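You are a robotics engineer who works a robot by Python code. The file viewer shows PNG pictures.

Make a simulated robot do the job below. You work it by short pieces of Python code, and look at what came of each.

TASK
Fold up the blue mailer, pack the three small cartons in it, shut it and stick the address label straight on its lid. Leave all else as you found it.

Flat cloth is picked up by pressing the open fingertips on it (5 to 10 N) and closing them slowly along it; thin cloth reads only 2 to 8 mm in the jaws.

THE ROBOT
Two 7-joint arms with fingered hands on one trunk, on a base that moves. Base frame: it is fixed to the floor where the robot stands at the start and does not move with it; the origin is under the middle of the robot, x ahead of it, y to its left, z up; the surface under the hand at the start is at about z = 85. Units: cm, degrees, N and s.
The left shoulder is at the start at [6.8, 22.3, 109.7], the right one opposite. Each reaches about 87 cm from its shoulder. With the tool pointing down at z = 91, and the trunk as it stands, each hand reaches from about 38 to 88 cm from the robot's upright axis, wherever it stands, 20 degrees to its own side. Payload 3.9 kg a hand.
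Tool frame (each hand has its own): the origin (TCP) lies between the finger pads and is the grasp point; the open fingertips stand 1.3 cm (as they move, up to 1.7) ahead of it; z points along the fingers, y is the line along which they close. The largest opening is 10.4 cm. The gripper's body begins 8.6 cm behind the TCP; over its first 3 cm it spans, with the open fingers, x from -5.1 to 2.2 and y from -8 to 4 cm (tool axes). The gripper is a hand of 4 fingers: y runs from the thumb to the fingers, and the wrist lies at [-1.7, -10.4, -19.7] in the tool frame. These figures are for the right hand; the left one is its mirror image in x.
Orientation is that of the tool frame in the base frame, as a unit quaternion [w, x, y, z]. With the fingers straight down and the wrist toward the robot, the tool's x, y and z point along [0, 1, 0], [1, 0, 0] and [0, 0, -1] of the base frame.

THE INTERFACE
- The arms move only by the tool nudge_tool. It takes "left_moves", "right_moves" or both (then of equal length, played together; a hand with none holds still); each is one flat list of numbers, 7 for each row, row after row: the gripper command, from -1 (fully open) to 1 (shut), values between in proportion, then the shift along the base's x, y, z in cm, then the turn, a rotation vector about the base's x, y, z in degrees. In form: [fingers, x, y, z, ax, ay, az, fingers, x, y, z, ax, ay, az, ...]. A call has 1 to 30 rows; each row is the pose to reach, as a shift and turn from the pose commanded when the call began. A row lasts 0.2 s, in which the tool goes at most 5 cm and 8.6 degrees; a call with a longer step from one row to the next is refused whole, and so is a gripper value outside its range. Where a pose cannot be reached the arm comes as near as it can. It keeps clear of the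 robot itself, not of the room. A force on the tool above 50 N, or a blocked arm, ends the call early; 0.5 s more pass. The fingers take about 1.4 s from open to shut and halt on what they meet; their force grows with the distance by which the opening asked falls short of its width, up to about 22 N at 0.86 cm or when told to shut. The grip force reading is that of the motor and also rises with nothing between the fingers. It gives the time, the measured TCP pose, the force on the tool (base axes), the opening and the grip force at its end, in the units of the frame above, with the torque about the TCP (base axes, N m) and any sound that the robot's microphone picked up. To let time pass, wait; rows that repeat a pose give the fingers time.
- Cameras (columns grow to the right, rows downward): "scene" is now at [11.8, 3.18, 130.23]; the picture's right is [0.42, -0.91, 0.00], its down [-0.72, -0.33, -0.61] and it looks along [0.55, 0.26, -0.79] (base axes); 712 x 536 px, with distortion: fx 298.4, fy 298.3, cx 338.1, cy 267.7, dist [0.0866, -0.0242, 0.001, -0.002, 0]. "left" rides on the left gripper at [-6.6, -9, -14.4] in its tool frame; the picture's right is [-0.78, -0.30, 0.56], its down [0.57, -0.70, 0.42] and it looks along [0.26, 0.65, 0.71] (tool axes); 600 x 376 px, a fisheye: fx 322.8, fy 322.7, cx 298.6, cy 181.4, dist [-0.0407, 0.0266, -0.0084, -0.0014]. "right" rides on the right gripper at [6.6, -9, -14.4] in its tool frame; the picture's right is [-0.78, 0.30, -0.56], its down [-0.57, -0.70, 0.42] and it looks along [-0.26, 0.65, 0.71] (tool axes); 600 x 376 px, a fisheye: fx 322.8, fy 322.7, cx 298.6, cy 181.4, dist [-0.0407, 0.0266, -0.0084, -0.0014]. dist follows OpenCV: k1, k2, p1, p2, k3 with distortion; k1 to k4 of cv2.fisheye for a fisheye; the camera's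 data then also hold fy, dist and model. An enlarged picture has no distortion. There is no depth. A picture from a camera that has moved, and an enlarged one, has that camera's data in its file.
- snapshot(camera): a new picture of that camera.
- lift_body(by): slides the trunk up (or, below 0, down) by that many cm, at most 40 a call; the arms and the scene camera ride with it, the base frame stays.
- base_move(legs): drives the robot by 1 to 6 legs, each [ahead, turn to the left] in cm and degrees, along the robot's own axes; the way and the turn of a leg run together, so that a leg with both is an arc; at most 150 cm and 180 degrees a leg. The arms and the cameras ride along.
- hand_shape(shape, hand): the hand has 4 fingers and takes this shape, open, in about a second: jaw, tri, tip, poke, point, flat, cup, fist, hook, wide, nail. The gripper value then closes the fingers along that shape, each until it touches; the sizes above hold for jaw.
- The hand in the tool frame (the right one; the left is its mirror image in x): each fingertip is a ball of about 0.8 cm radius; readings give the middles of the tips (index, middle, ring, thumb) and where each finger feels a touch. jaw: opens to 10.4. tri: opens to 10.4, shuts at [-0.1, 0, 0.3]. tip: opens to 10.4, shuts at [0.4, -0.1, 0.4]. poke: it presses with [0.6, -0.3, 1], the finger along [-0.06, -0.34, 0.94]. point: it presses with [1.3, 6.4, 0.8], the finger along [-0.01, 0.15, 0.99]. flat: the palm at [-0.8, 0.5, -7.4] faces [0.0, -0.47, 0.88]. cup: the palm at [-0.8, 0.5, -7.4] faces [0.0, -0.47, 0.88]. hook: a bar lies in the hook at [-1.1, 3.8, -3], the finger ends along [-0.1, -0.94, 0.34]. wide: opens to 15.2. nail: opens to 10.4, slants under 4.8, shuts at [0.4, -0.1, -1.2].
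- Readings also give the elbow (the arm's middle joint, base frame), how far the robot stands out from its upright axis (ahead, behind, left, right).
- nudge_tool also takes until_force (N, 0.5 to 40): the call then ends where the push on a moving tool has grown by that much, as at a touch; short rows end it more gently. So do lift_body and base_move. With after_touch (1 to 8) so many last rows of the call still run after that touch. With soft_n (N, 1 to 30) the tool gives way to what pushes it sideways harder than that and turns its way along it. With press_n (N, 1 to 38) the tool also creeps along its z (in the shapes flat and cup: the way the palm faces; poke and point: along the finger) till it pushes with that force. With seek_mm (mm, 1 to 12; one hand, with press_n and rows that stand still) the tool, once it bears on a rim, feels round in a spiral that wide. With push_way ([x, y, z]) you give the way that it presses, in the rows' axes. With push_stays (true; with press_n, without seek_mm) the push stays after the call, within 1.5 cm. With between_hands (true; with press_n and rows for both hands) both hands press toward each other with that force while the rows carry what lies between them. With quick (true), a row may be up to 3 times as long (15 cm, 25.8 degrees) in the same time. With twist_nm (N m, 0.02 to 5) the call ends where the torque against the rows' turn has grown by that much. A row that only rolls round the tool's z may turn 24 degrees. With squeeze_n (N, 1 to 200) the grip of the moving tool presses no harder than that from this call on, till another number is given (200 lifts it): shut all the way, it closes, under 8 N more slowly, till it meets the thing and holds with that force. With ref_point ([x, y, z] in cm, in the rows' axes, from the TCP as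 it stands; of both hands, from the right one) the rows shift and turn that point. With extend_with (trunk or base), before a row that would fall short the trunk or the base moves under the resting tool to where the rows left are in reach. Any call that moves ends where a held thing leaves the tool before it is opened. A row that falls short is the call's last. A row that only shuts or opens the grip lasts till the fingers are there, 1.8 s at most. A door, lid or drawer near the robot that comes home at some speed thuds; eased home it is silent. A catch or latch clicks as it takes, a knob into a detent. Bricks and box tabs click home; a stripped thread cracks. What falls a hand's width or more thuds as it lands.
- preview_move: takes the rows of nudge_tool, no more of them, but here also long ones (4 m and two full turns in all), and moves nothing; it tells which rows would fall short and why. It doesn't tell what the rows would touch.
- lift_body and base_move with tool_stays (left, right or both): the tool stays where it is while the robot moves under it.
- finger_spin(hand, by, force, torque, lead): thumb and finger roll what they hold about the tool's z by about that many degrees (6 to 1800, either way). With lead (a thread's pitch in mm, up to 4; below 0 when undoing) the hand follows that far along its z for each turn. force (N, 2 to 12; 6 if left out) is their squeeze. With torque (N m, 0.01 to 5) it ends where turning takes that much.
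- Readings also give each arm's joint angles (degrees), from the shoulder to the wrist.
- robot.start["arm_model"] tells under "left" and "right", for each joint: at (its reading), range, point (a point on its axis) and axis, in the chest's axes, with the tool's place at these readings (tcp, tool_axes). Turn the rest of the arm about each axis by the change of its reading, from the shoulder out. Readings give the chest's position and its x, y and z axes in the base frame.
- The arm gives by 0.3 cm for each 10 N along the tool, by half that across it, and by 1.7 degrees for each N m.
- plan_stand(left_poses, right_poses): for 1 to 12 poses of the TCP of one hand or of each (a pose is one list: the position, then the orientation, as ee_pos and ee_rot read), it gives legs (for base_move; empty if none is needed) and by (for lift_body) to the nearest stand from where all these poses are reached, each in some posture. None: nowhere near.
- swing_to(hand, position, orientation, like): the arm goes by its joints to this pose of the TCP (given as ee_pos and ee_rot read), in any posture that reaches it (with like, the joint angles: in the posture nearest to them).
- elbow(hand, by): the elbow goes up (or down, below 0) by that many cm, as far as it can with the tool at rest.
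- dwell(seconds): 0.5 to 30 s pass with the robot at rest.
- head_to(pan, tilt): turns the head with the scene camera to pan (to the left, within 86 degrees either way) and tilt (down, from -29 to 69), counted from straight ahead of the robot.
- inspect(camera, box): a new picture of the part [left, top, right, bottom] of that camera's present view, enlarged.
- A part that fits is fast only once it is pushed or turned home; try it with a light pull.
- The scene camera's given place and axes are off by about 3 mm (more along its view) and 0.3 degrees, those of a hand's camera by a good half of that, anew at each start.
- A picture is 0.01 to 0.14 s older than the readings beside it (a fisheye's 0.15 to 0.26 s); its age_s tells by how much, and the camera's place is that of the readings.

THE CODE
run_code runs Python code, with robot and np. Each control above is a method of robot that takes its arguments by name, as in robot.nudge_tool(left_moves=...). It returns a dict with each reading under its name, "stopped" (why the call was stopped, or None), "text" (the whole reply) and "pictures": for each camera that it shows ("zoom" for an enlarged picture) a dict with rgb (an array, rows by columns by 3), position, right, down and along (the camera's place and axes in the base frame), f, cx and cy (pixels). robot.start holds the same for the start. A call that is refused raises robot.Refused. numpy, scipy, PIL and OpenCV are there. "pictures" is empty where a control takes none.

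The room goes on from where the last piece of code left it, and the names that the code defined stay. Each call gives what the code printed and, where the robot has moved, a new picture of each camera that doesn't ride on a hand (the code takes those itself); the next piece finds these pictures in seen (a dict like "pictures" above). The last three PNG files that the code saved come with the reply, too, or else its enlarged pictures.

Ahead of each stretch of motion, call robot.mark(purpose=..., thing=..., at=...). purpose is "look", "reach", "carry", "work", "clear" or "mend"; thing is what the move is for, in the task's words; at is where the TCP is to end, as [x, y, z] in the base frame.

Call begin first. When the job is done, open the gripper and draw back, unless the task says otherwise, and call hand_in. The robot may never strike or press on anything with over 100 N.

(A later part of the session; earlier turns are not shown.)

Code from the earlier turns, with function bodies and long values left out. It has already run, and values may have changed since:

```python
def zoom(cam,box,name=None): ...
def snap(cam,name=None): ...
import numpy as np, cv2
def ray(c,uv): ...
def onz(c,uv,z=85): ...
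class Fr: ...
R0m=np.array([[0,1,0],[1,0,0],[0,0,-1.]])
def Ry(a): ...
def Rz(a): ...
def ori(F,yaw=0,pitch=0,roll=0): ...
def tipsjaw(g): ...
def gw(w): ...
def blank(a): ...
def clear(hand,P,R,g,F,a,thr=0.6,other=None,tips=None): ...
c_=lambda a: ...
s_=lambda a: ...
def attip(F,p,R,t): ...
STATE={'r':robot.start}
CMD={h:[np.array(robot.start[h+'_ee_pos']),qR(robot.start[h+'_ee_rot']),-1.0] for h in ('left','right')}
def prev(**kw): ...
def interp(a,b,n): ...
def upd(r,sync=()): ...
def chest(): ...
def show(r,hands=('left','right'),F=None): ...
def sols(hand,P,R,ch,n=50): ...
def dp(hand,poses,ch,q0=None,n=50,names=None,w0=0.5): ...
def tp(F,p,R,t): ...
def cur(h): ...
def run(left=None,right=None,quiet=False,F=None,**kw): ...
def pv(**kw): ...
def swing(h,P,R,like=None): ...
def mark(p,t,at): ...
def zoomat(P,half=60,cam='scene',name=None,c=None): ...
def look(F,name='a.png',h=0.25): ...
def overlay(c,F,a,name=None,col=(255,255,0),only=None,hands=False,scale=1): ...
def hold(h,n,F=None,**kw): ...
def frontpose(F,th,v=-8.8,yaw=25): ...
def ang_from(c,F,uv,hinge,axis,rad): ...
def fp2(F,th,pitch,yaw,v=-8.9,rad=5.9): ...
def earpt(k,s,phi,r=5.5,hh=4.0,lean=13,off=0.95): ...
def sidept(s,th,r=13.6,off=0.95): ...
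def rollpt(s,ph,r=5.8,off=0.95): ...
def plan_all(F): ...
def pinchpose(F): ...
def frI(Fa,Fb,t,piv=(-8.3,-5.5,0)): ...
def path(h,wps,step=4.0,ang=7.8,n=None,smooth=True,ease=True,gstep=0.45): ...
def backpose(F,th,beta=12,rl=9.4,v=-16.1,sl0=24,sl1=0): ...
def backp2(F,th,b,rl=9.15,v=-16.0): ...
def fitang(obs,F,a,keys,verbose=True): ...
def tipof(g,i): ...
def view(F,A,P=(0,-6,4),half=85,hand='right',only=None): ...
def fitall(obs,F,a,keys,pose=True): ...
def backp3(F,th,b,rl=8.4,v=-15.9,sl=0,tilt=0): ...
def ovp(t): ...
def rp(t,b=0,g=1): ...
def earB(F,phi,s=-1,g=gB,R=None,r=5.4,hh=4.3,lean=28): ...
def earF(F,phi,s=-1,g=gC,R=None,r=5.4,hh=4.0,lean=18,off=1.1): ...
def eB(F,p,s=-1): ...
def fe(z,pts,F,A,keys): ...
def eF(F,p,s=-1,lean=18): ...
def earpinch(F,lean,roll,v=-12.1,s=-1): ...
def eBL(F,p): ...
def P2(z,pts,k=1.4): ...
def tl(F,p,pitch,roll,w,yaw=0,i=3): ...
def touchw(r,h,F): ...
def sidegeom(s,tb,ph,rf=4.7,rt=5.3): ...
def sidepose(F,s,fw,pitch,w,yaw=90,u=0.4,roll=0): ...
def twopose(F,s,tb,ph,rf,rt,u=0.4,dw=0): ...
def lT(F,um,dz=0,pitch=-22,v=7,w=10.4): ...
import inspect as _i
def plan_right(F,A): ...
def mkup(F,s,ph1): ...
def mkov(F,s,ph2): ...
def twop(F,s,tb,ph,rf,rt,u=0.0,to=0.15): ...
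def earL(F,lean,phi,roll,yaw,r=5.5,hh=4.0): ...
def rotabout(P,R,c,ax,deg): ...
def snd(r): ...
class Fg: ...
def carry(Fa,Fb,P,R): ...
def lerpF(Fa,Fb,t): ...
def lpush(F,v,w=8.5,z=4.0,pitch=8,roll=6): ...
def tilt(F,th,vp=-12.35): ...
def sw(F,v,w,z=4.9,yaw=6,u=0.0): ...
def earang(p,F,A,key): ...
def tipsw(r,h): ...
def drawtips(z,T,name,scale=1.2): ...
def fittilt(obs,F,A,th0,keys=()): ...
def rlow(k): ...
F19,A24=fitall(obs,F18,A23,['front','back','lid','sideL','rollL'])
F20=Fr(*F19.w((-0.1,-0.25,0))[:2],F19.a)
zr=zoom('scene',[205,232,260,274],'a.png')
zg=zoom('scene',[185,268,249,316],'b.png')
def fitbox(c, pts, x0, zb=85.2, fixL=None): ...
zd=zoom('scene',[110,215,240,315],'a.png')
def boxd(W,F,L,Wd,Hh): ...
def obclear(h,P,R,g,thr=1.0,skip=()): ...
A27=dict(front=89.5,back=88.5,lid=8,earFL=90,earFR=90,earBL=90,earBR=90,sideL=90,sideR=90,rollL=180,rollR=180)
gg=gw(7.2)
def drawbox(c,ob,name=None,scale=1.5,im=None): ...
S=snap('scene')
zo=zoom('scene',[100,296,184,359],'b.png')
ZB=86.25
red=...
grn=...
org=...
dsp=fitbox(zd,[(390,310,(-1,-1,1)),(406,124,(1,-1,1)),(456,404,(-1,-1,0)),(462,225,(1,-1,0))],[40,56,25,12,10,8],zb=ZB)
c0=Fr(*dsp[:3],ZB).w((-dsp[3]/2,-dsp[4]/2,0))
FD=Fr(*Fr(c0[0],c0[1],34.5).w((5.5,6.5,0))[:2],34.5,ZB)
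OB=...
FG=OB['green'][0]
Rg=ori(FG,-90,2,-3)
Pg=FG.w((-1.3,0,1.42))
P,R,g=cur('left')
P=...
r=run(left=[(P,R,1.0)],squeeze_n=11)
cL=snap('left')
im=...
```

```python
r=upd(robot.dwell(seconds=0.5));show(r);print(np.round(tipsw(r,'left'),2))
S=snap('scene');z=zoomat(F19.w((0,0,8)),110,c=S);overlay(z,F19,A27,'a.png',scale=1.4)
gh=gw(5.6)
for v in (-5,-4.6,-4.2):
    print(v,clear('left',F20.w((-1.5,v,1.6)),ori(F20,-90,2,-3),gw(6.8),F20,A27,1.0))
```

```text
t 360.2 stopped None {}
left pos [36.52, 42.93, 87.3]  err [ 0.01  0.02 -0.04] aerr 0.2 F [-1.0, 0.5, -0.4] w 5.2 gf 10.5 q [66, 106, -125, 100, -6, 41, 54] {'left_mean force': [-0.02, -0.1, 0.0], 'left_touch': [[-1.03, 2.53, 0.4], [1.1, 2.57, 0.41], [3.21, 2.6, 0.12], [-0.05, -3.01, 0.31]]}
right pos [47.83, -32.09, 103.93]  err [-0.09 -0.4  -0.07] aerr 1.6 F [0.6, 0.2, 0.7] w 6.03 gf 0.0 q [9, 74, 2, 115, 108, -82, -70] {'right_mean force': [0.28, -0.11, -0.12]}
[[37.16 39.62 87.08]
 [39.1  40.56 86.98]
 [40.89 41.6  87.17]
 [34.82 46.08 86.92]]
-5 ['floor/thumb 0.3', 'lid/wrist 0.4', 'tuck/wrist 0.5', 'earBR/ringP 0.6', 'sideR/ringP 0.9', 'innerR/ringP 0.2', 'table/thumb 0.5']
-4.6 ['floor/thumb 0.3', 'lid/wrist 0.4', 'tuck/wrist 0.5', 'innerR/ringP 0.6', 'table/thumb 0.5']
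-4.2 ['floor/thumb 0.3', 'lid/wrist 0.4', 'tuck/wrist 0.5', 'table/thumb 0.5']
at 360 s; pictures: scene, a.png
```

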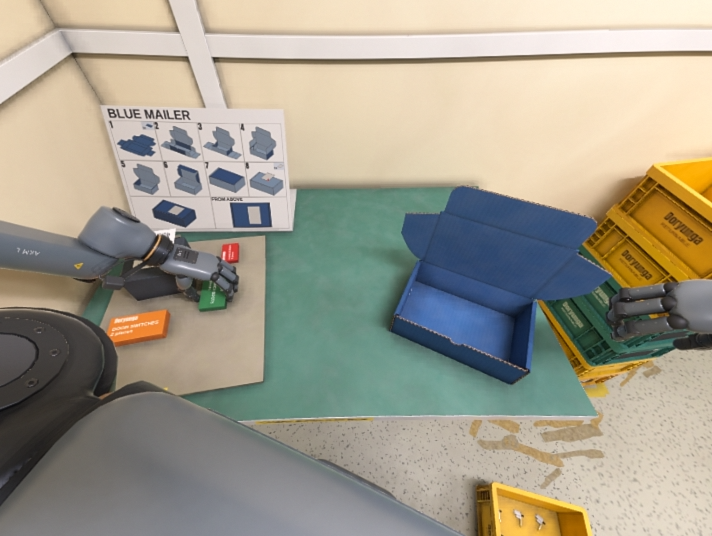

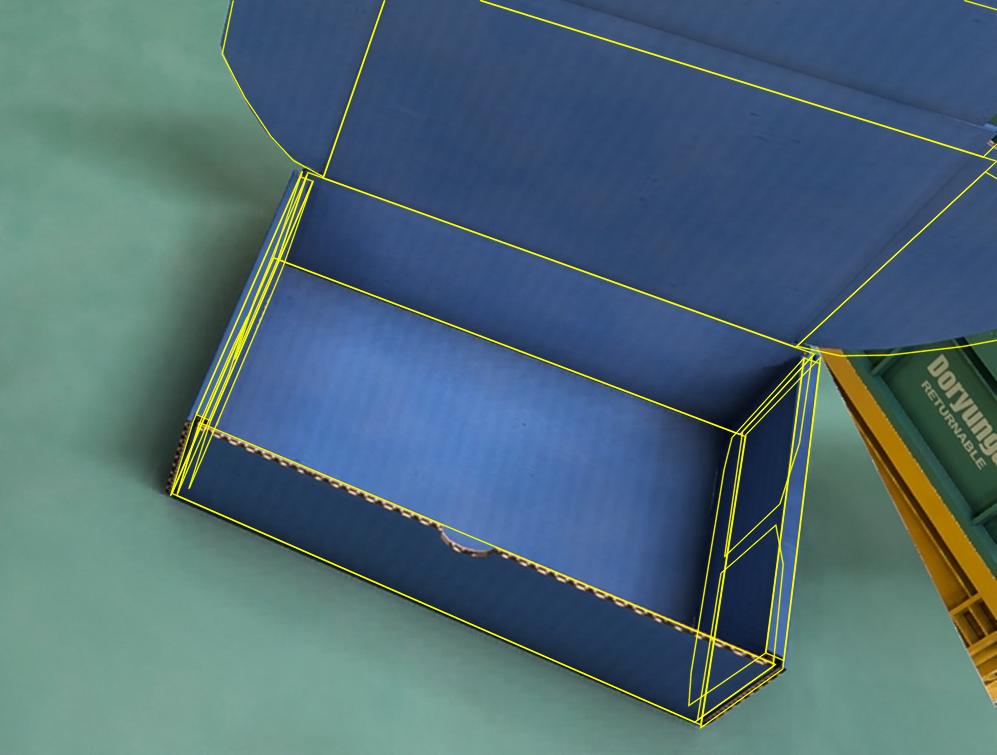

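```python
A27['lid']=4
upd(STATE['r'],('left',));P,R,g=cur('left')
Rt=ori(F20,-90,2,-3);Pt=F20.w((-1.6,-4.4,1.62))
wp=[(P+[0,-0.2,4],R,1.0),(P+[1.5,-6,9.5],ori(None,-64,2,-2),1.0),(F20.w((-4,16,13)),ori(F20,-80,2,0),1.0),(Pt+F20.R@[-0.3,1.5,9.5],Rt,1.0),(Pt+[0,0,4],Rt,1.0),(Pt+[0,0,0.7],Rt,1.0)]
Lp=path('left',wp,step=4.2)
print([ (i,x) for i,p in enumerate(Lp) for x in clear('left',p[0],p[1],gh,F20,A27,0.8)+obclear('left',p[0],p[1],gh,skip=('green',))]);print([np.round(F20.l(p[0]),1).tolist() for p in Lp[-8:]])
pv(left=Lp)
mark('carry','green carton',Pt)
r=run(left=Lp,F=F20)
if not r['stopped']:
    r=run(left=[(Pt+[0,0,d],Rt,1.0) for d in (0.35,0.1,-0.1,-0.3)],until_force=2.5,F=F20)
cL=snap('left');overlay(cL,F20,A27,'a.png',scale=1.5,only=['floor','innerR','front'])
```

```text
[]
[[-3.6, 13.1, 13.0], [-3.1, 8.4, 12.8], [-2.6, 3.7, 12.4], [-2.2, -0.3, 11.9], [-1.9, -2.9, 11.1], [-1.6, -4.2, 7.6], [-1.6, -4.4, 4.2], [-1.6, -4.4, 2.3]]
left 19 ['every row is in reach']
t 364.5 stopped None {}
left pos [48.86, -14.08, 87.27] [-1.53 -4.37  2.27] err [ 0.07  0.02 -0.05] aerr 0.3 F [-0.6, 0.0, -0.2] w 4.92 gf 10.6 q [80, 24, -106, 68, -37, 33, 110] {'left_touch': [[-0.94, 2.72, 0.35], [1.11, 2.65, 0.4], [3.3, 2.6, -0.01], [-0.06, -2.91, 0.35]]}
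right pos [47.85, -32.1, 103.91] [ -1.03 -22.41  18.91] err [-0.07 -0.41 -0.09] aerr 1.6 F [-0.4, -0.2, 0.1] w 6.03 gf 0.1 q [9, 74, 2, 115, 109, -83, -70] {}
t 365.9 stopped stopped in row 4 (left hand): the force on the tool changed by as much as was asked; the commanded pose now lies on the row's line, as far along as the tool got {}
left pos [48.89, -14.05, 86.6] [-1.51 -4.34  1.6 ] err [0. 0. 0.] aerr 0.0 F [0.7, -0.1, -0.1] w 4.95 gf 10.8 q [80, 23, -106, 67, -37, 33, 110] {'left_touch': [[-1.06, 2.72, 0.38], [1.0, 2.75, 0.47], [3.19, 2.64, -0.01], [0.14, -2.97, 0.29]]}
right pos [47.83, -32.1, 103.91] [ -1.05 -22.41  18.91] err [-0.09 -0.41 -0.09] aerr 1.6 F [0.7, 0.5, 0.5] w 6.03 gf 0.0 q [9, 74, 2, 115, 109, -83, -70] {}
at 366 s; pictures: scene, a.png
```

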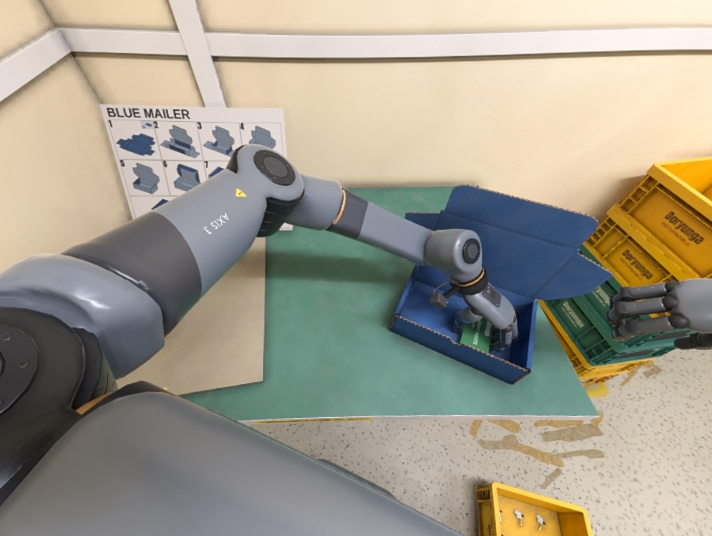

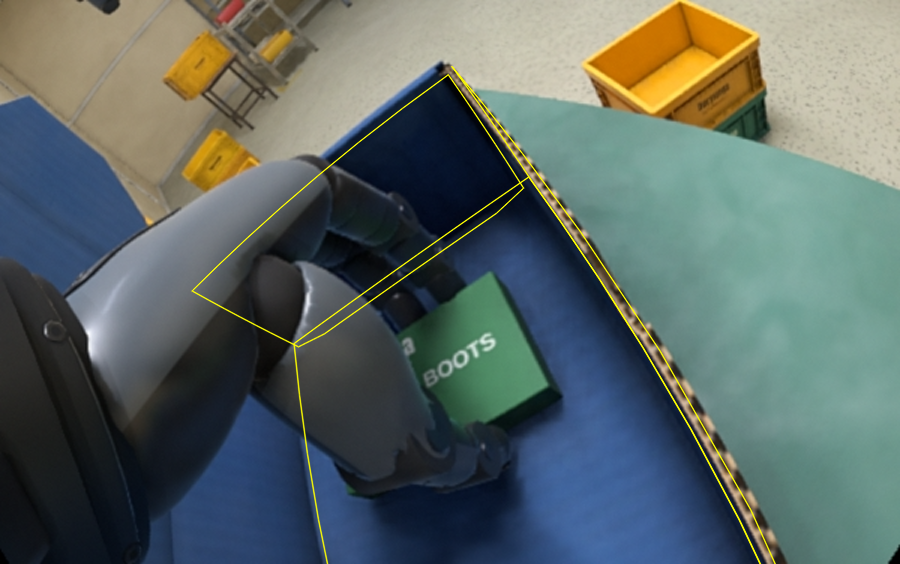

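```python
P,R,g=cur('left')
OB['green']=(Fr(*F20.w((-0.2,-4.3,0))[:2],F20.a,85.27),8.9,5.51,1.39)
for k in('red','orange','disp'): OB[k][0].o[2]=85.95
FO=OB['orange'][0];Ro=ori(FO,-90,2,-3);Po=FO.w((-0.9,0,1.5));go_=gw(7.4)
print(Ro[:,1],Po,obclear('left',Po,Ro,go_,2))
gl=gw(6.7);CMD['left'][2]=gl
wp=[(P+F20.R@[-0.2,0.2,3],R,gl),(F20.w((-3,-1,11)),ori(F20,-82,2,0),gl),(np.array([42,16,99.]),ori(None,-45,0,0),go_),(np.array([30,40,98.]),ori(None,10,0,0),go_),(Po+[0,-1,7.5],Ro,go_),(Po+[0,0,3],Ro,go_),(Po+[0,0,0.7],Ro,go_)]
Lp=path('left',wp,step=4.4);CMD['left'][2]=1.0
print([ (i,x) for i,p in enumerate(Lp) for x in clear('left',*p,F20,A27,0.8)+obclear('left',*p,0.6)])
pv(left=Lp)
print(prev(left=Lp)['text'][:1500])
```

```text
[0.83928564 0.54256947 0.0348995 ] [24.75821053 51.86234112 87.45      ] ['disp/ringP 1.8', 'orange/index 0.8']
[]
left 22 ['left hand would fall short: row 10, 11, 12, 13, 14, 15, 16, 17, 18, 19, 20, 21 (row 10: joint 3, 7 at its end (1 is at the shoulder); short by 3.7 cm and 8.0 degrees; another posture of the arm reaches the last pose; with extend_with the robot looks for a place from which the rows are in reach)']
left hand would fall short: row 10, 11, 12, 13, 14, 15, 16, 17, 18, 19, 20, 21 (row 10: joint 3, 7 at its end (1 is at the shoulder); short by 3.7 cm and 8.0 degrees; another posture of the arm reaches the last pose; with extend_with the robot looks for a place from which the rows are in reach)
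left fingertips at the last pose, as now bent (base frame): [[27.8, 52.7, 88.0], [26.7, 54.5, 87.9], [25.6, 56.2, 88.2], [21.7, 49.9, 87.9]]
at 366 s; pictures: scene
```

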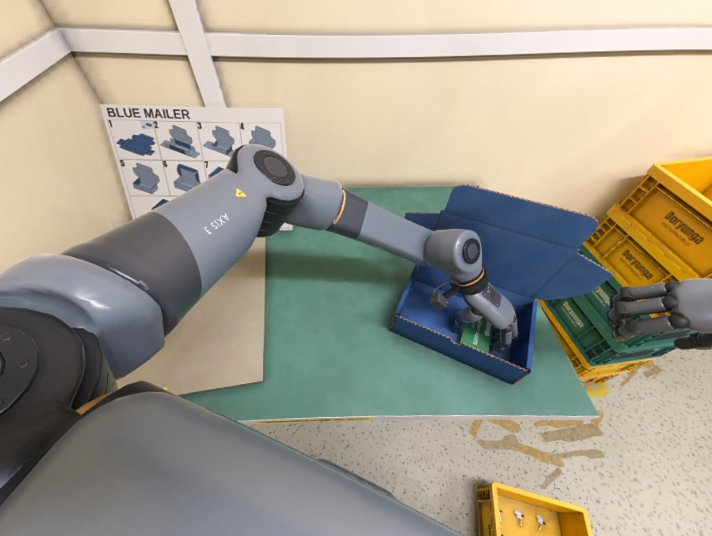

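```python
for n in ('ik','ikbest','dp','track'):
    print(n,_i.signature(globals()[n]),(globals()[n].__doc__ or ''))
print([j['range'] for j in robot.start['arm_model']['left']['joints']] if 'joints' in robot.start['arm_model']['left'] else robot.start['arm_model']['left'].keys())
Ro=ori(FO,90,2,-3);Po=FO.w((0.9,0,1.5))
print(Ro[:,1],Po,obclear('left',Po,Ro,go_,2))
CMD['left'][2]=gl
wp=[(P+F20.R@[-0.2,0.2,3],R,gl),(F20.w((-3,-1,11)),ori(F20,-90,2,0),gl),(np.array([39,18,99.]),ori(None,-110,0,0),go_),(np.array([27,42,98.]),ori(None,-138,0,0),go_),(Po+[0,-1,7.5],Ro,go_),(Po+[0,0,3],Ro,go_),(Po+[0,0,0.7],Ro,go_)]
Lp=path('left',wp,step=4.4);CMD['left'][2]=1.0
print([ (i,x) for i,p in enumerate(Lp) for x in clear('left',*p,F20,A27,0.8)+obclear('left',*p,0.6)])
pv(left=Lp)
for v in (3.9,4.3):
    pp=(F20.w((-1.0,v,1.7)),ori(F20,-90,2,-3),gw(6.9));print(v,clear('left',*pp,F20,A27,1.0),obclear('left',*pp))
```

```text
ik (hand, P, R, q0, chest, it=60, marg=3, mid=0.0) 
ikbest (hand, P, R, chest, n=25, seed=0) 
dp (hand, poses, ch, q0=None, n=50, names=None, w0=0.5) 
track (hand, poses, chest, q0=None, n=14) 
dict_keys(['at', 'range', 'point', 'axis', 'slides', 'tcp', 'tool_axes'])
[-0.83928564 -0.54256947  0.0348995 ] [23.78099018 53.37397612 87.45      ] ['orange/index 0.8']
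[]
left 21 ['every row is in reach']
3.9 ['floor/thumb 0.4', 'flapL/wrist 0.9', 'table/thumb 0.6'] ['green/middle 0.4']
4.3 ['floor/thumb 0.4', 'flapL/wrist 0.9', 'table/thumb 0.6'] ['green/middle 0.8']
at 366 s; pictures: scene
```

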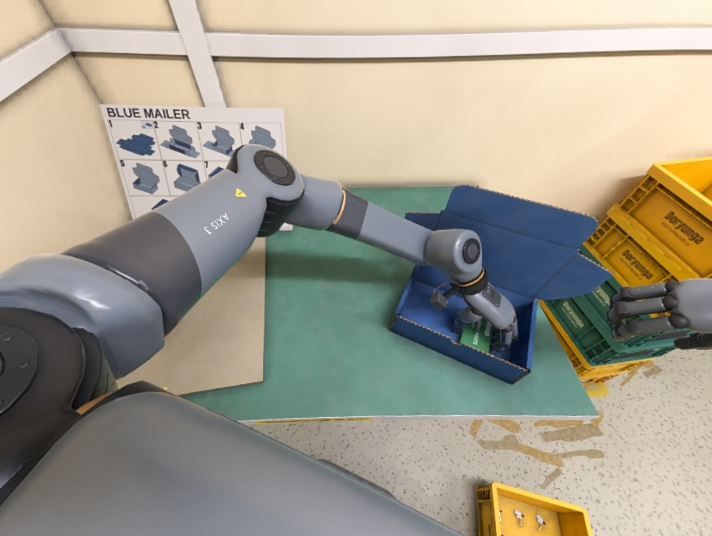

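```python
d=ray(S,(68,45))[0];n=np.array([c_(23.5),s_(23.5),0]);t=(93-S['position']@n)/(d@n);pc=S['position']+t*d;print('room corner',np.round(pc,1),pc@[-s_(23.5),c_(23.5),0])
mark('clear','green carton',P+[0,0,9])
r=run(left=[(P,R,gl)],quiet=True);print(r['stopped'],r['left_width'],r.get('left_touch'))
mark('reach','orange carton',Po)
r=run(left=Lp[:-1]);print(r['left_elbow'])
cL=snap('left');im=None
for k in ('orange','disp','red'): im=drawbox(cL,OB[k],'a.png',im=im)
```

```text
room corner [ 64.2  85.6 121.7] 52.925481503034085
None 6.73 None
t 372.4 stopped None {}
left pos [23.61, 53.39, 90.17]  err [-0.17  0.02  0.08] aerr 0.4 F [0.3, 0.1, -0.3] w 7.35 gf 0.1 q [64, 108, -115, 88, -58, 83, 8] {}
right pos [47.82, -32.08, 103.93]  err [-0.1  -0.39 -0.07] aerr 1.6 F [-0.4, -0.3, -0.4] w 6.03 gf 0.1 q [9, 74, 2, 115, 109, -83, -70] {}
[10.59, 50.98, 133.08]
at 372 s; pictures: scene, a.png
```

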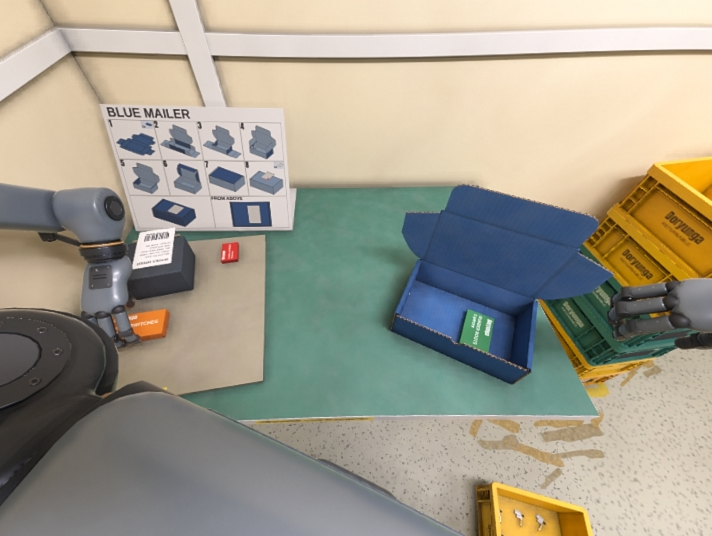

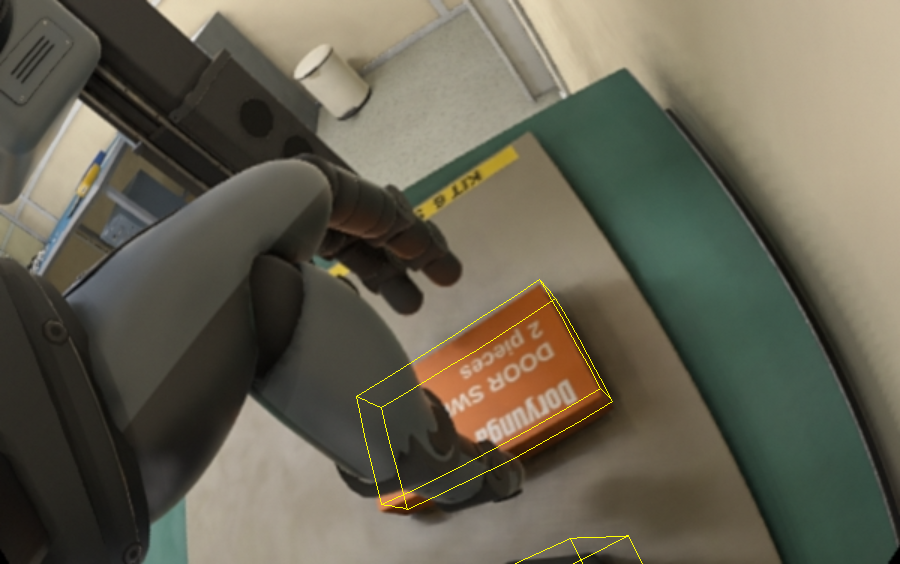

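```python
Slab=snap('scene');zlab=zoom('scene',[118,215,208,283],'b.png')
upd(STATE['r'],('left',))
Po[2]=87.45
r=run(left=[(Po+[0,0,d],Ro,go_) for d in (1.3,0.4,0.1,0.1)])
P,R,g=cur('left')
r=run(left=[(P,R,1.0)],squeeze_n=12)
print(np.round(tipsw(r,'left'),2))
```

```text
t 374.0 stopped None {}
left pos [23.77, 53.25, 87.67]  err [-0.01 -0.12  0.12] aerr 0.4 F [-0.1, 0.3, 0.3] w 7.35 gf 0.0 q [62, 104, -116, 85, -56, 79, 7] {}
right pos [47.84, -32.08, 103.92]  err [-0.08 -0.39 -0.08] aerr 1.6 F [-0.5, 0.0, -0.6] w 6.03 gf 0.0 q [9, 74, 2, 115, 109, -83, -70] {}
t 375.3 stopped None {}
left pos [23.77, 53.24, 87.66]  err [-0.01 -0.13  0.11] aerr 0.4 F [0.2, 0.5, -0.4] w 5.39 gf 11.9 q [62, 104, -116, 85, -56, 79, 7] {'left_mean force': [-0.02, 0.03, -0.07], 'left_touch': [[-0.96, 2.74, 0.39], [1.09, 2.71, 0.42], [3.35, 2.56, 0.01], [0.0, -3.11, 0.3]]}
right pos [47.83, -32.08, 103.92]  err [-0.09 -0.39 -0.08] aerr 1.6 F [0.0, 0.7, -0.4] w 6.03 gf 0.0 q [9, 74, 2, 115, 109, -83, -70] {'right_mean force': [-0.24, -0.39, 0.15]}
[[20.45 52.36 87.35]
 [21.64 50.56 87.32]
 [22.73 48.75 87.62]
 [26.93 55.29 87.24]]
at 375 s; pictures: scene, b.png
```

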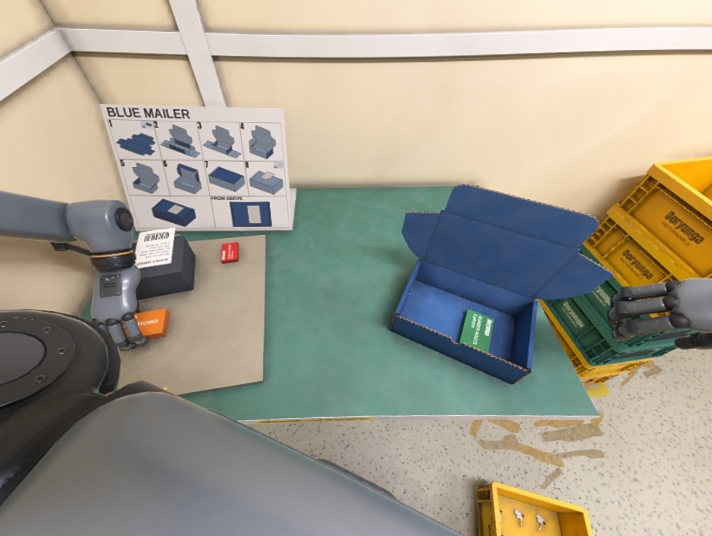

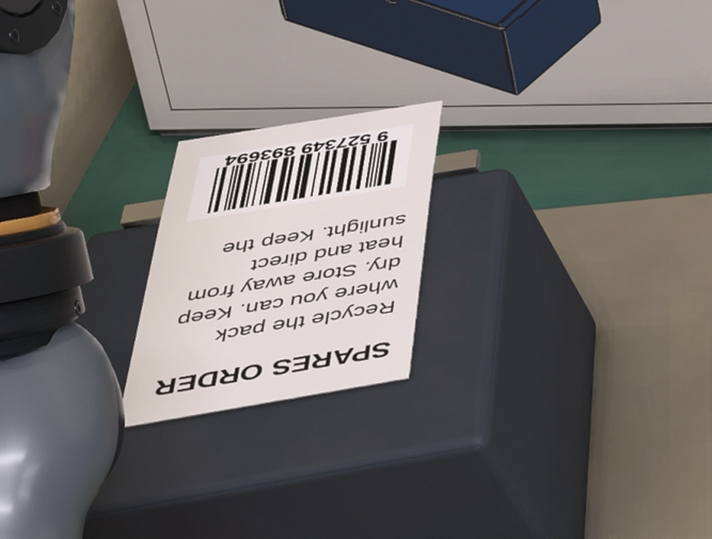

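```python
S=snap('scene');z=zoomat(F19.w((0,-2,1)),50,c=S);drawbox(z,(Fr(*F19.w((-0.2,-4.3,0))[:2],F19.a,85.27),8.9,5.51,1.39),'b.png',scale=1.2)
upd(STATE['r'],('left',));P,R,g=cur('left');gh=gw(5.8)
Rt=ori(F20,-90,2,-3);Pt=F20.w((-1.0,4.4,1.98))
wp=[(P+[0,-0.3,4],R,1.0),(P+[1.5,-6,9.8],ori(None,-142,2,-2),1.0),(np.array([38,22,98.5]),ori(None,-114,2,0),1.0),(Pt+F20.R@[-0.6,2.5,9.6],ori(F20,-92,2,-2),1.0),(Pt+[0,0,4.5],Rt,1.0),(Pt+[0,0,0.7],Rt,1.0)]
Lp=path('left',wp,step=4.2)
print([ (i,x) for i,p in enumerate(Lp) for x in clear('left',p[0],p[1],gh,F20,A27,0.8)+obclear('left',p[0],p[1],gh,skip=('orange',))]);print([np.round(F20.l(p[0]),1).tolist() for p in Lp[-8:]])
pv(left=Lp)
```

```text
[]
[[-8.7, 20.1, 13.2], [-6.3, 16.2, 13.0], [-4.2, 12.5, 12.6], [-2.5, 9.3, 12.1], [-1.6, 6.8, 11.5], [-1.0, 4.6, 7.9], [-1.0, 4.4, 4.6], [-1.0, 4.4, 2.7]]
left 20 ['every row is in reach']
at 375 s; pictures: scene, b.png
```

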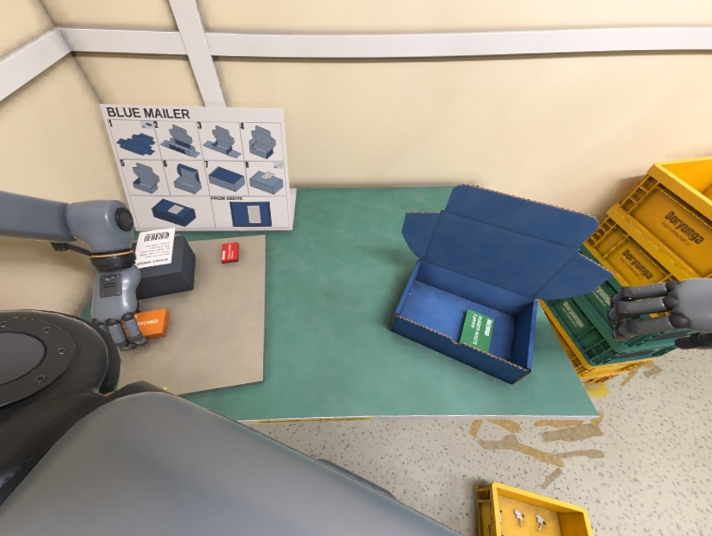

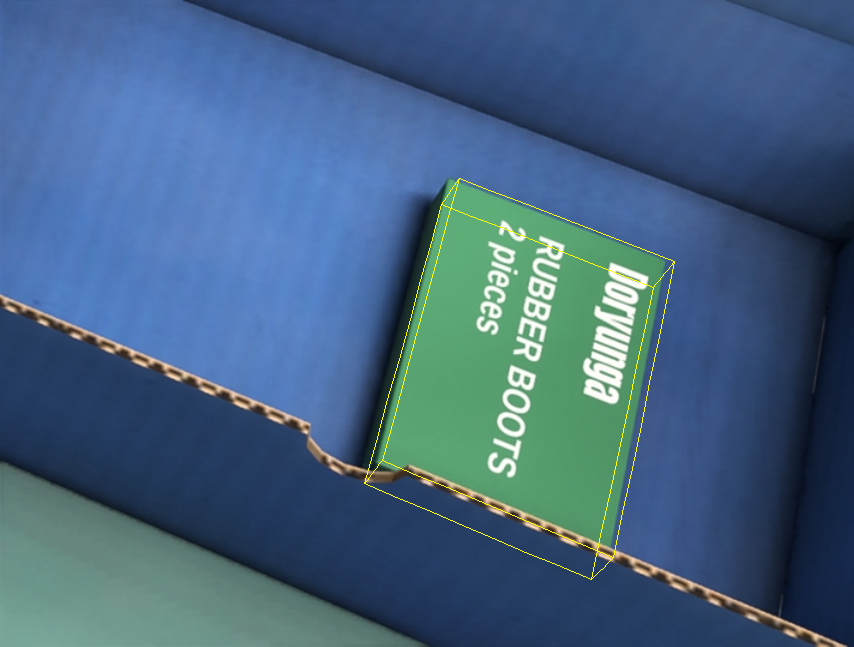

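```python
mark('carry','orange carton',Pt)
r=run(left=Lp,F=F20)
if not r['stopped']:
    r=run(left=[(Pt+[0,0,d],Rt,1.0) for d in (0.35,0.1,-0.1,-0.3)],until_force=2.5,F=F20)
cL=snap('left');overlay(cL,F20,A27,'a.png',scale=1.5,only=['floor','innerR','front'])
```

```text
t 379.8 stopped None {}
left pos [50.1, -5.47, 87.55] [-1.02  4.31  2.55] err [-0.02 -0.09 -0.13] aerr 0.4 F [0.0, 0.6, 0.0] w 5.13 gf 12.5 q [80, 37, -108, 77, -33, 34, 102] {'left_touch': [[-1.07, 2.67, 0.4], [1.07, 2.71, 0.41], [3.11, 2.55, -0.02], [0.0, -3.1, 0.34]]}
right pos [47.85, -32.1, 103.92] [ -1.03 -22.41  18.92] err [-0.07 -0.41 -0.08] aerr 1.6 F [0.6, -1.1, -0.2] w 6.03 gf 0.1 q [9, 74, 2, 115, 109, -83, -69] {}
t 381.2 stopped stopped in row 4 (left hand): the force on the tool changed by as much as was asked; the commanded pose now lies on the row's line, as far along as the tool got {}
left pos [50.08, -5.43, 86.99] [-1.04  4.35  1.99] err [0. 0. 0.] aerr 0.0 F [0.2, 0.2, 0.5] w 5.13 gf 11.5 q [79, 37, -107, 76, -33, 34, 101] {'left_touch': [[-0.96, 2.67, 0.41], [1.16, 2.64, 0.41], [3.12, 2.6, -0.05], [-0.01, -3.11, 0.38]]}
right pos [47.83, -32.09, 103.91] [ -1.06 -22.4   18.91] err [-0.09 -0.4  -0.09] aerr 1.6 F [0.0, 1.2, 0.1] w 6.03 gf 0.0 q [9, 74, 2, 115, 109, -83, -69] {}
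at 381 s; pictures: scene, a.png
```

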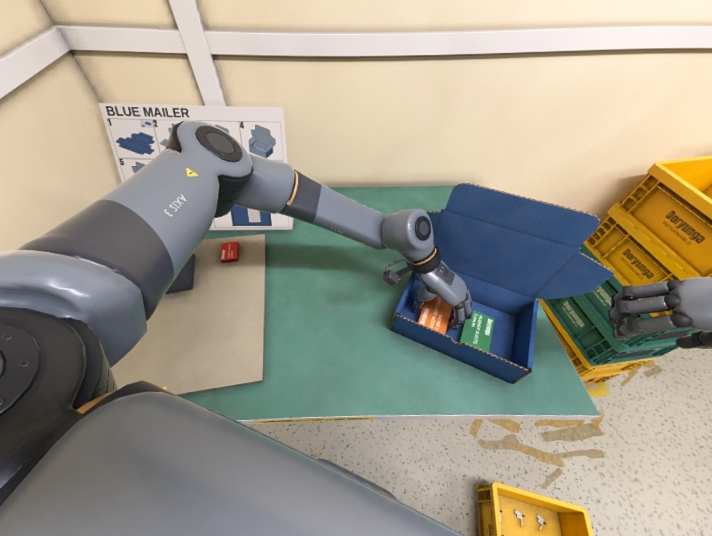

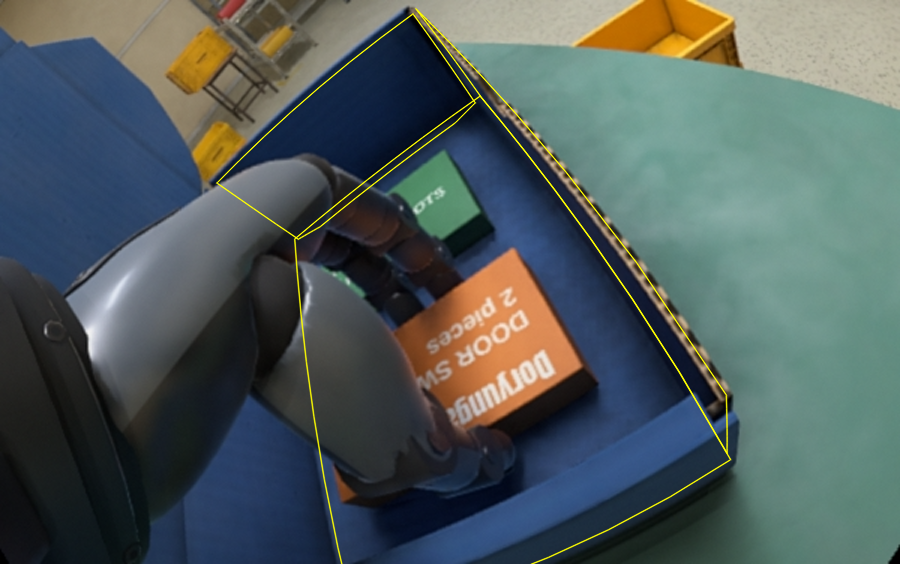

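```python
P,R,g=cur('left')
OB['orange']=(Fr(*F20.w((-0.2,4.35,0))[:2],F20.a,85.27),10.43,5.71,1.93)
FRd=OB['red'][0];Rd=ori(FRd,-90,1,1.5);Pd=FRd.w((-0.1,0,1.25));gd=gw(5.6)
print(np.round(Pd+(tipsjaw(gd)*[-1,1,1])@Rd.T,2)[:,2],obclear('left',Pd,Rd,gd,2))
gl=gw(6.6);CMD['left'][2]=gl
wp=[(P+F20.R@[-0.2,0.0,3],R,gl),(F20.w((-2.5,6.5,11)),ori(F20,-88,2,0),gl),(np.array([48,22,98.]),ori(None,-78,1,0),gd),(Pd+[0,-3,7.5],ori(FRd,-93,1,1.5),gd),(Pd+[0,0,2.6],Rd,gd)]
Lp=path('left',wp,step=4.4);CMD['left'][2]=1.0
print([ (i,x) for i,p in enumerate(Lp) for x in clear('left',*p,F20,A27,0.8)+obclear('left',*p,0.6)])
pv(left=Lp+[(Pd,Rd,gd)])
mark('clear','orange carton',P+[0,0,9])
r=run(left=[(P,R,gl)],quiet=True);print(r['stopped'],r['left_width'],r.get('left_touch'))
mark('reach','red carton',Pd)
r=run(left=Lp);print(r['left_elbow'])
cL=snap('left');im=None
for k in ('disp','red'): im=drawbox(cL,OB[k],'a.png',im=im)
```

```text
[86.89 86.89 87.35 86.94] ['red/index 0.8']
[]
left 18 ['every row is in reach']
None 6.47 None
t 386.3 stopped None {}
left pos [48.82, 47.78, 89.75]  err [-0.05  0.17 -0.05] aerr 0.4 F [-0.5, 0.1, -0.8] w 5.62 gf 0.1 q [64, 94, -113, 78, -6, 47, 65] {}
right pos [47.84, -32.08, 103.92]  err [-0.08 -0.39 -0.08] aerr 1.6 F [-0.2, -0.5, 0.3] w 6.03 gf 0.1 q [9, 74, 2, 115, 109, -83, -69] {}
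[16.74, 49.69, 129.09]
at 386 s; pictures: scene, a.png
```

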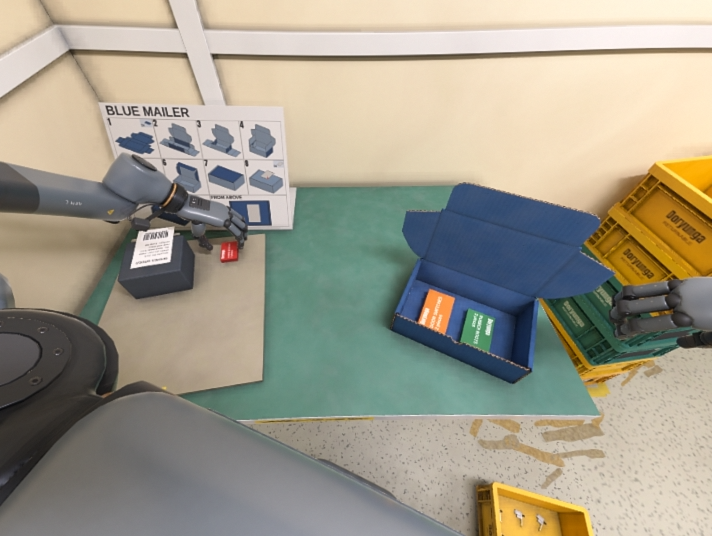

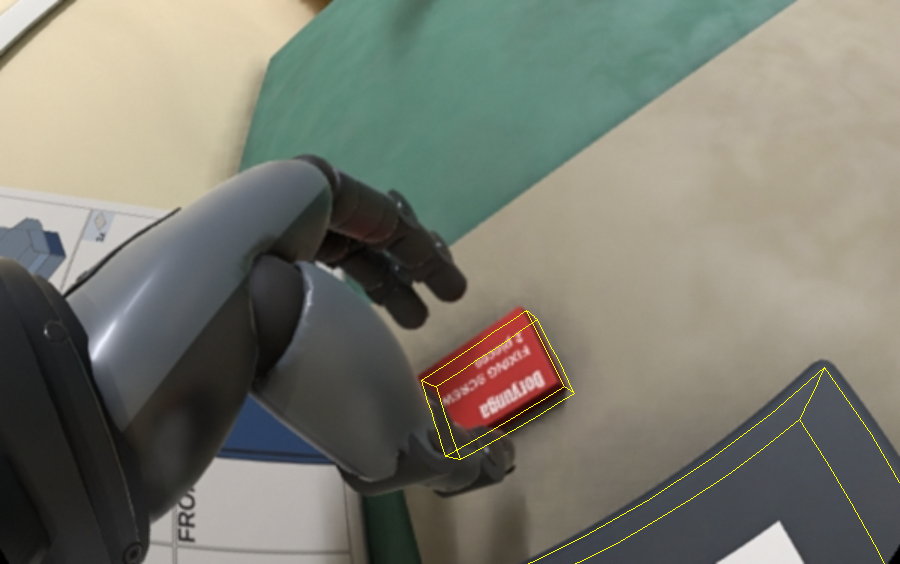

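```python
upd(STATE['r'],('left',))
r=run(left=[(Pd+[0,0,d],Rd,gd) for d in (1.2,0.45,0.15,0.0,-0.15,-0.3)],until_force=2.0)
print(np.round(tipsw(r,'left'),2))
P,R,g=cur('left')
r=run(left=[(P,R,1.0)],squeeze_n=9)
print(np.round(tipsw(r,'left'),2))
cL=snap('left');z=zoomat(FRd.w((0,0,1)),60,cam='left',c=cL,name='a.png')
```

```text
t 388.4 stopped stopped in row 6 (left hand): the force on the tool changed by as much as was asked; the commanded pose now lies on the row's line, as far along as the tool got {}
left pos [49.01, 47.56, 87.33]  err [0. 0. 0.] aerr 0.0 F [0.3, 0.0, 0.4] w 5.58 gf 0.1 q [61, 91, -112, 76, -3, 45, 61] {'left_touch': [None, None, None, [-0.4, -4.27, 1.28]]}
right pos [47.82, -32.09, 103.92]  err [-0.1  -0.4  -0.08] aerr 1.6 F [-0.5, 0.7, 0.6] w 6.03 gf 0.0 q [9, 74, 2, 115, 109, -83, -69] {}
[[50.1  43.98 86.91]
 [51.83 45.16 86.99]
 [53.77 46.15 87.51]
 [46.98 50.74 86.95]]
t 390.2 stopped None {}
left pos [49.02, 47.55, 87.36]  err [ 0.01 -0.01  0.03] aerr 0.0 F [-0.2, 0.1, 1.4] w 3.33 gf 8.9 q [60, 91, -112, 76, -3, 45, 61] {'left_mean force': [-0.19, 0.38, 1.01], 'left_touch': [[-0.91, 1.69, 0.39], [1.1, 1.64, 0.41], [3.18, 1.62, 0.31], [0.01, -2.3, 0.3]]}
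right pos [47.82, -32.09, 103.93]  err [-0.1  -0.4  -0.07] aerr 1.6 F [-0.3, -0.2, -0.4] w 6.03 gf 0.1 q [9, 74, 2, 115, 109, -83, -69] {'right_mean force': [-0.04, -0.06, 0.01]}
[[49.45 45.02 87.  ]
 [51.18 46.17 87.07]
 [52.72 47.44 87.52]
 [47.44 49.95 87.05]]
at 390 s; pictures: scene, a.png
```

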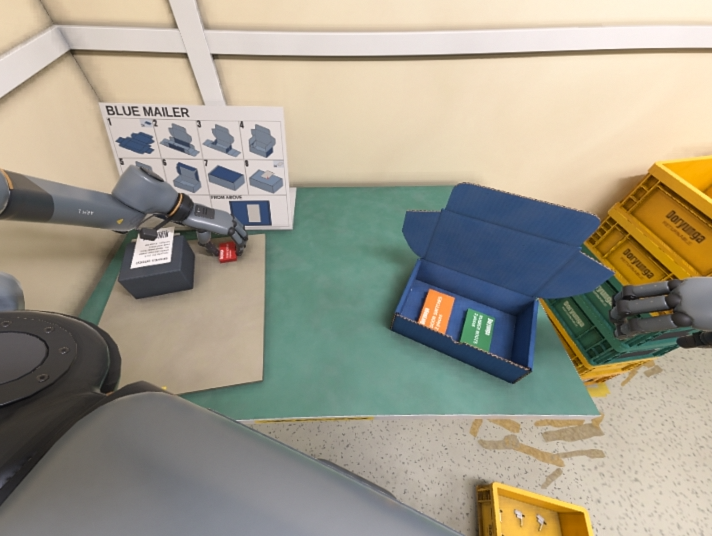

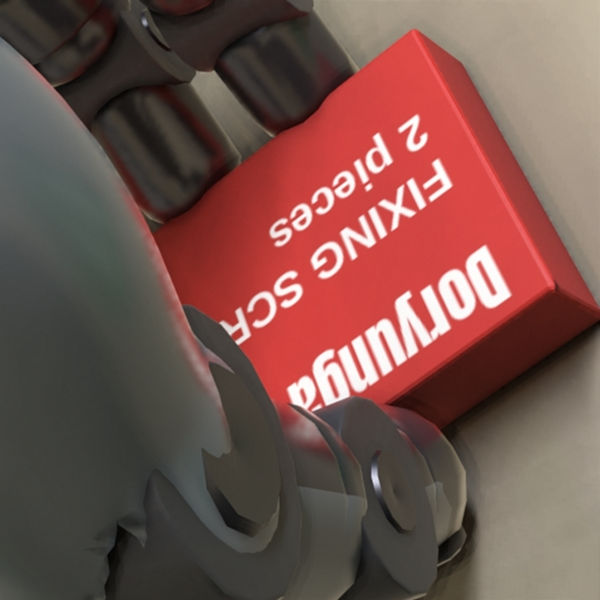

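```python
upd(STATE['r'],('left',));P,R,g=cur('left');gh=gw(3.9)
OB['green']=(Fr(*F20.w((-0.3,-4.1,0))[:2],F20.a,85.27),8.9,5.51,1.39)
Rt=ori(F20,-90,1,1.5);Pt=F20.w((-0.9,-4.1,3.02))
wp=[(P+[0,-0.1,1.2],R,1.0),(P+[0,-2.5,5.5],R,1.0),(np.array([48.5,22,97.5]),ori(None,-76,1,1.5),1.0),(Pt+F20.R@[-0.6,3,8.2],ori(F20,-89,1,1.5),1.0),(Pt+[0,0,3.5],Rt,1.0),(Pt+[0,0,0.7],Rt,1.0)]
Lp=path('left',wp,step=4.0)
print([ (i,x) for i,p in enumerate(Lp) for x in clear('left',p[0],p[1],gh,F20,A27,0.8)+obclear('left',p[0],p[1],gh,0.5,skip=('red',))])
pv(left=Lp)
mark('carry','red carton',Pt)
r=run(left=Lp,F=F20)
if not r['stopped']:
    r=run(left=[(Pt+[0,0,d],Rt,1.0) for d in (0.35,0.1,-0.1,-0.3)],until_force=2.0,F=F20)
cL=snap('left');overlay(cL,F20,A27,'a.png',scale=1.5,only=['floor','innerR','front'])
```

```text
[]
left 18 ['every row is in reach']
t 394.3 stopped None {}
left pos [49.39, -13.88, 88.54] [-1.02 -4.13  3.54] err [-0.12 -0.02 -0.18] aerr 0.5 F [-0.2, -1.2, -0.4] w 3.3 gf 8.8 q [85, 26, -108, 73, -36, 29, 110] {'left_touch': [[-0.87, 1.7, 0.38], [1.08, 1.65, 0.37], [3.06, 1.71, 0.41], [0.1, -2.24, 0.38]]}
right pos [47.84, -32.1, 103.92] [ -1.04 -22.41  18.92] err [-0.08 -0.41 -0.08] aerr 1.6 F [-0.5, -0.6, 0.9] w 6.03 gf 0.0 q [9, 74, 2, 115, 109, -83, -69] {}
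t 395.4 stopped stopped in row 3 (left hand): the force on the tool changed by as much as was asked; the commanded pose now lies on the row's line, as far along as the tool got {}
left pos [49.4, -13.99, 88.05] [-1.   -4.24  3.05] err [0. 0. 0.] aerr 0.0 F [0.2, 0.6, 0.4] w 3.28 gf 8.7 q [84, 25, -108, 72, -36, 28, 110] {'left_touch': [[-0.96, 1.73, 0.39], [1.13, 1.65, 0.43], [3.12, 1.66, 0.34], [0.11, -2.31, 0.28]]}
right pos [47.84, -32.11, 103.9] [ -1.04 -22.42  18.9 ] err [-0.08 -0.42 -0.1 ] aerr 1.6 F [0.4, 0.7, 0.0] w 6.03 gf 0.1 q [9, 74, 2, 115, 109, -83, -69] {}
at 395 s; pictures: scene, a.png
```

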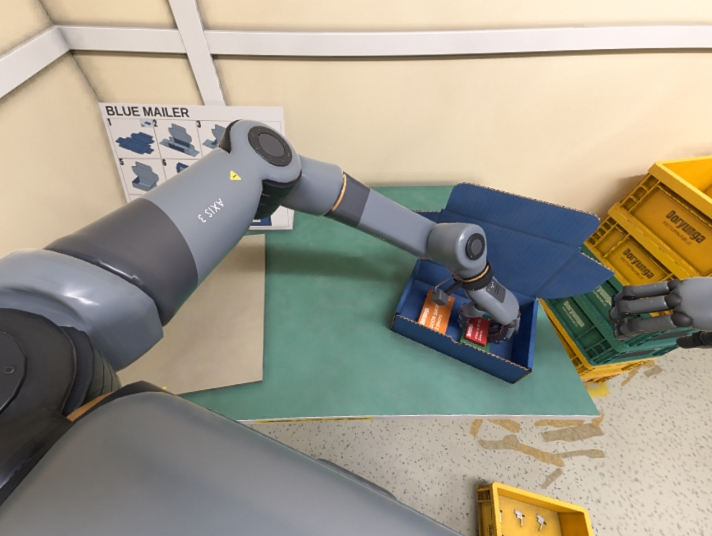

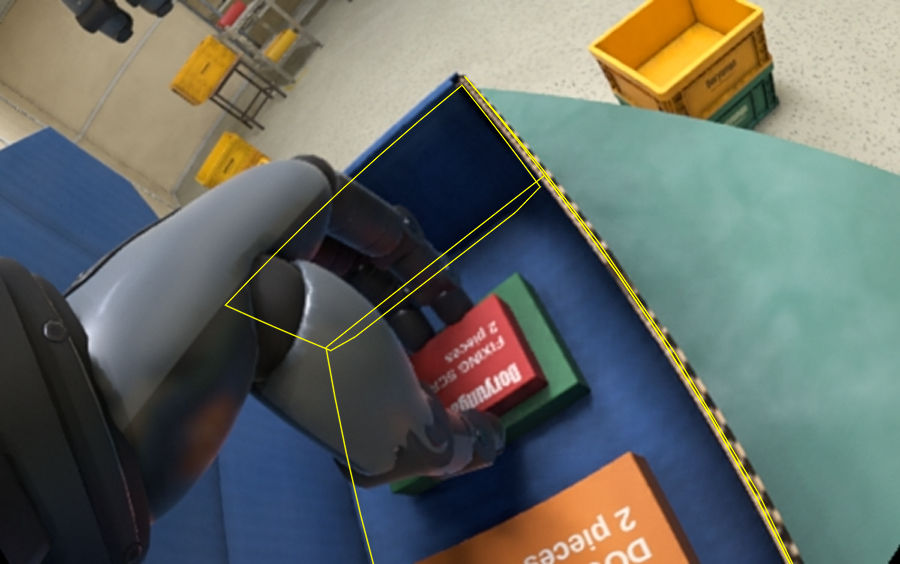

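```python
S=snap('scene');z=zoomat(F19.w((4,-6,14)),110,c=S);overlay(z,F19,dict(A27,lid=1),'a.png',scale=1.4)
HB=np.array([7.87+7.28*c_(88.5),0,0.1+7.28])
def lidp(psi,a,v,d): return HB+a*np.array([-c_(psi),0,s_(psi)])+d*np.array([-s_(psi),0,-c_(psi)])+[0,v,0]
def flappose(F,s,psi,phi,gam,beta,w,a=10.8,r=5.0,off=0.95):
    R=F.R@Ry(-(90-psi+beta))@Rz(-s*gam)@R0m;g=gw(w)
    v=11.15+r*c_(phi)+off*s_(phi);d=r*s_(phi)-off*c_(phi)
    return attip(F,lidp(psi,a,s*v,d),R,tipof(g,3)*[-s,1,1]),R,g
def Alid(psi,phi,tau=0): return dict(A27,lid=180-psi-88.5,flapL=phi,flapR=phi,tuck=tau)
seq=[(0,128,14,7.5,5.0,1.6),(0,128,14,7.3,5.0,0.95),(15,124,16,6.6,5.0,0.95),(30,118,17,5.6,4.9,0.95),(45,111,18,4.5,4.8,0.95),(60,104,19,3.2,4.6,0.95),(75,97,19,1.9,4.5,0.95),(86,92,19,1.0,4.4,0.95),(93,90,19,0.3,4.4,0.95)]
for phi,gam,beta,w,r_,off in seq:
    p=flappose(F20,1,88,phi,gam,beta,w,r=r_,off=off)
    print(phi,np.round(F20.l(p[0]),1),clear('left',*p,F20,Alid(88,phi),1.6))
for psi,beta in ((75,17),(60,15),(50,13),(42,12)):
    p=flappose(F20,1,psi,93,90,beta,0.3,r=4.4)
    print(psi,np.round(F20.l(p[0]),1),clear('left',*p,F20,Alid(psi,93),1.6))
```

```text
0 [ 6.5 12.5 17.6] ['lid/ring 0.4', 'tuck/palm -0.9', 'flapL/thumbM -0.1']
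0 [ 5.9 12.6 17.6] ['lid/ring 1.0', 'tuck/palm -0.3', 'flapL/thumbM -0.7']
15 [ 5.1 12.8 17.6] ['lid/ring 1.3', 'tuck/palm 0.8', 'flapL/thumbM -0.6']
30 [ 4.4 12.6 17.7] ['lid/ring 1.3', 'tuck/palm 1.5', 'flapL/thumbM -0.4']
45 [ 3.8 12.3 17.9] ['lid/ring 1.1', 'flapL/thumbM -0.2']
60 [ 3.5 11.9 18.1] ['lid/ring 0.9', 'flapL/thumbM 0.1']
75 [ 3.3 11.4 18.2] ['lid/ring 0.8', 'flapL/thumb 0.1']
86 [ 3.2 11.  18.3] ['lid/ring 0.7', 'tuck/ringP 1.4', 'flapL/thumb 0.1']
93 [ 3.1 10.8 18.3] ['lid/ring 0.8', 'tuck/ringP 1.3', 'flapL/thumb 0.0']
75 [ 0.8 10.8 16.9] ['lid/ring 0.7', 'tuck/ringP 1.2', 'flapL/thumb 0.0']
60 [-1.4 10.8 14.7] ['lid/ring 0.7', 'tuck/ringP 1.1', 'flapL/thumb 0.0']
50 [-2.5 10.8 13. ] ['lid/ring 0.7', 'tuck/ringP 1.0', 'flapL/thumb 0.0']
42 [-3.2 10.8 11.5] ['lid/ring 0.7', 'tuck/ringP 0.9', 'flapL/thumb 0.0']
at 395 s; pictures: a.png
```

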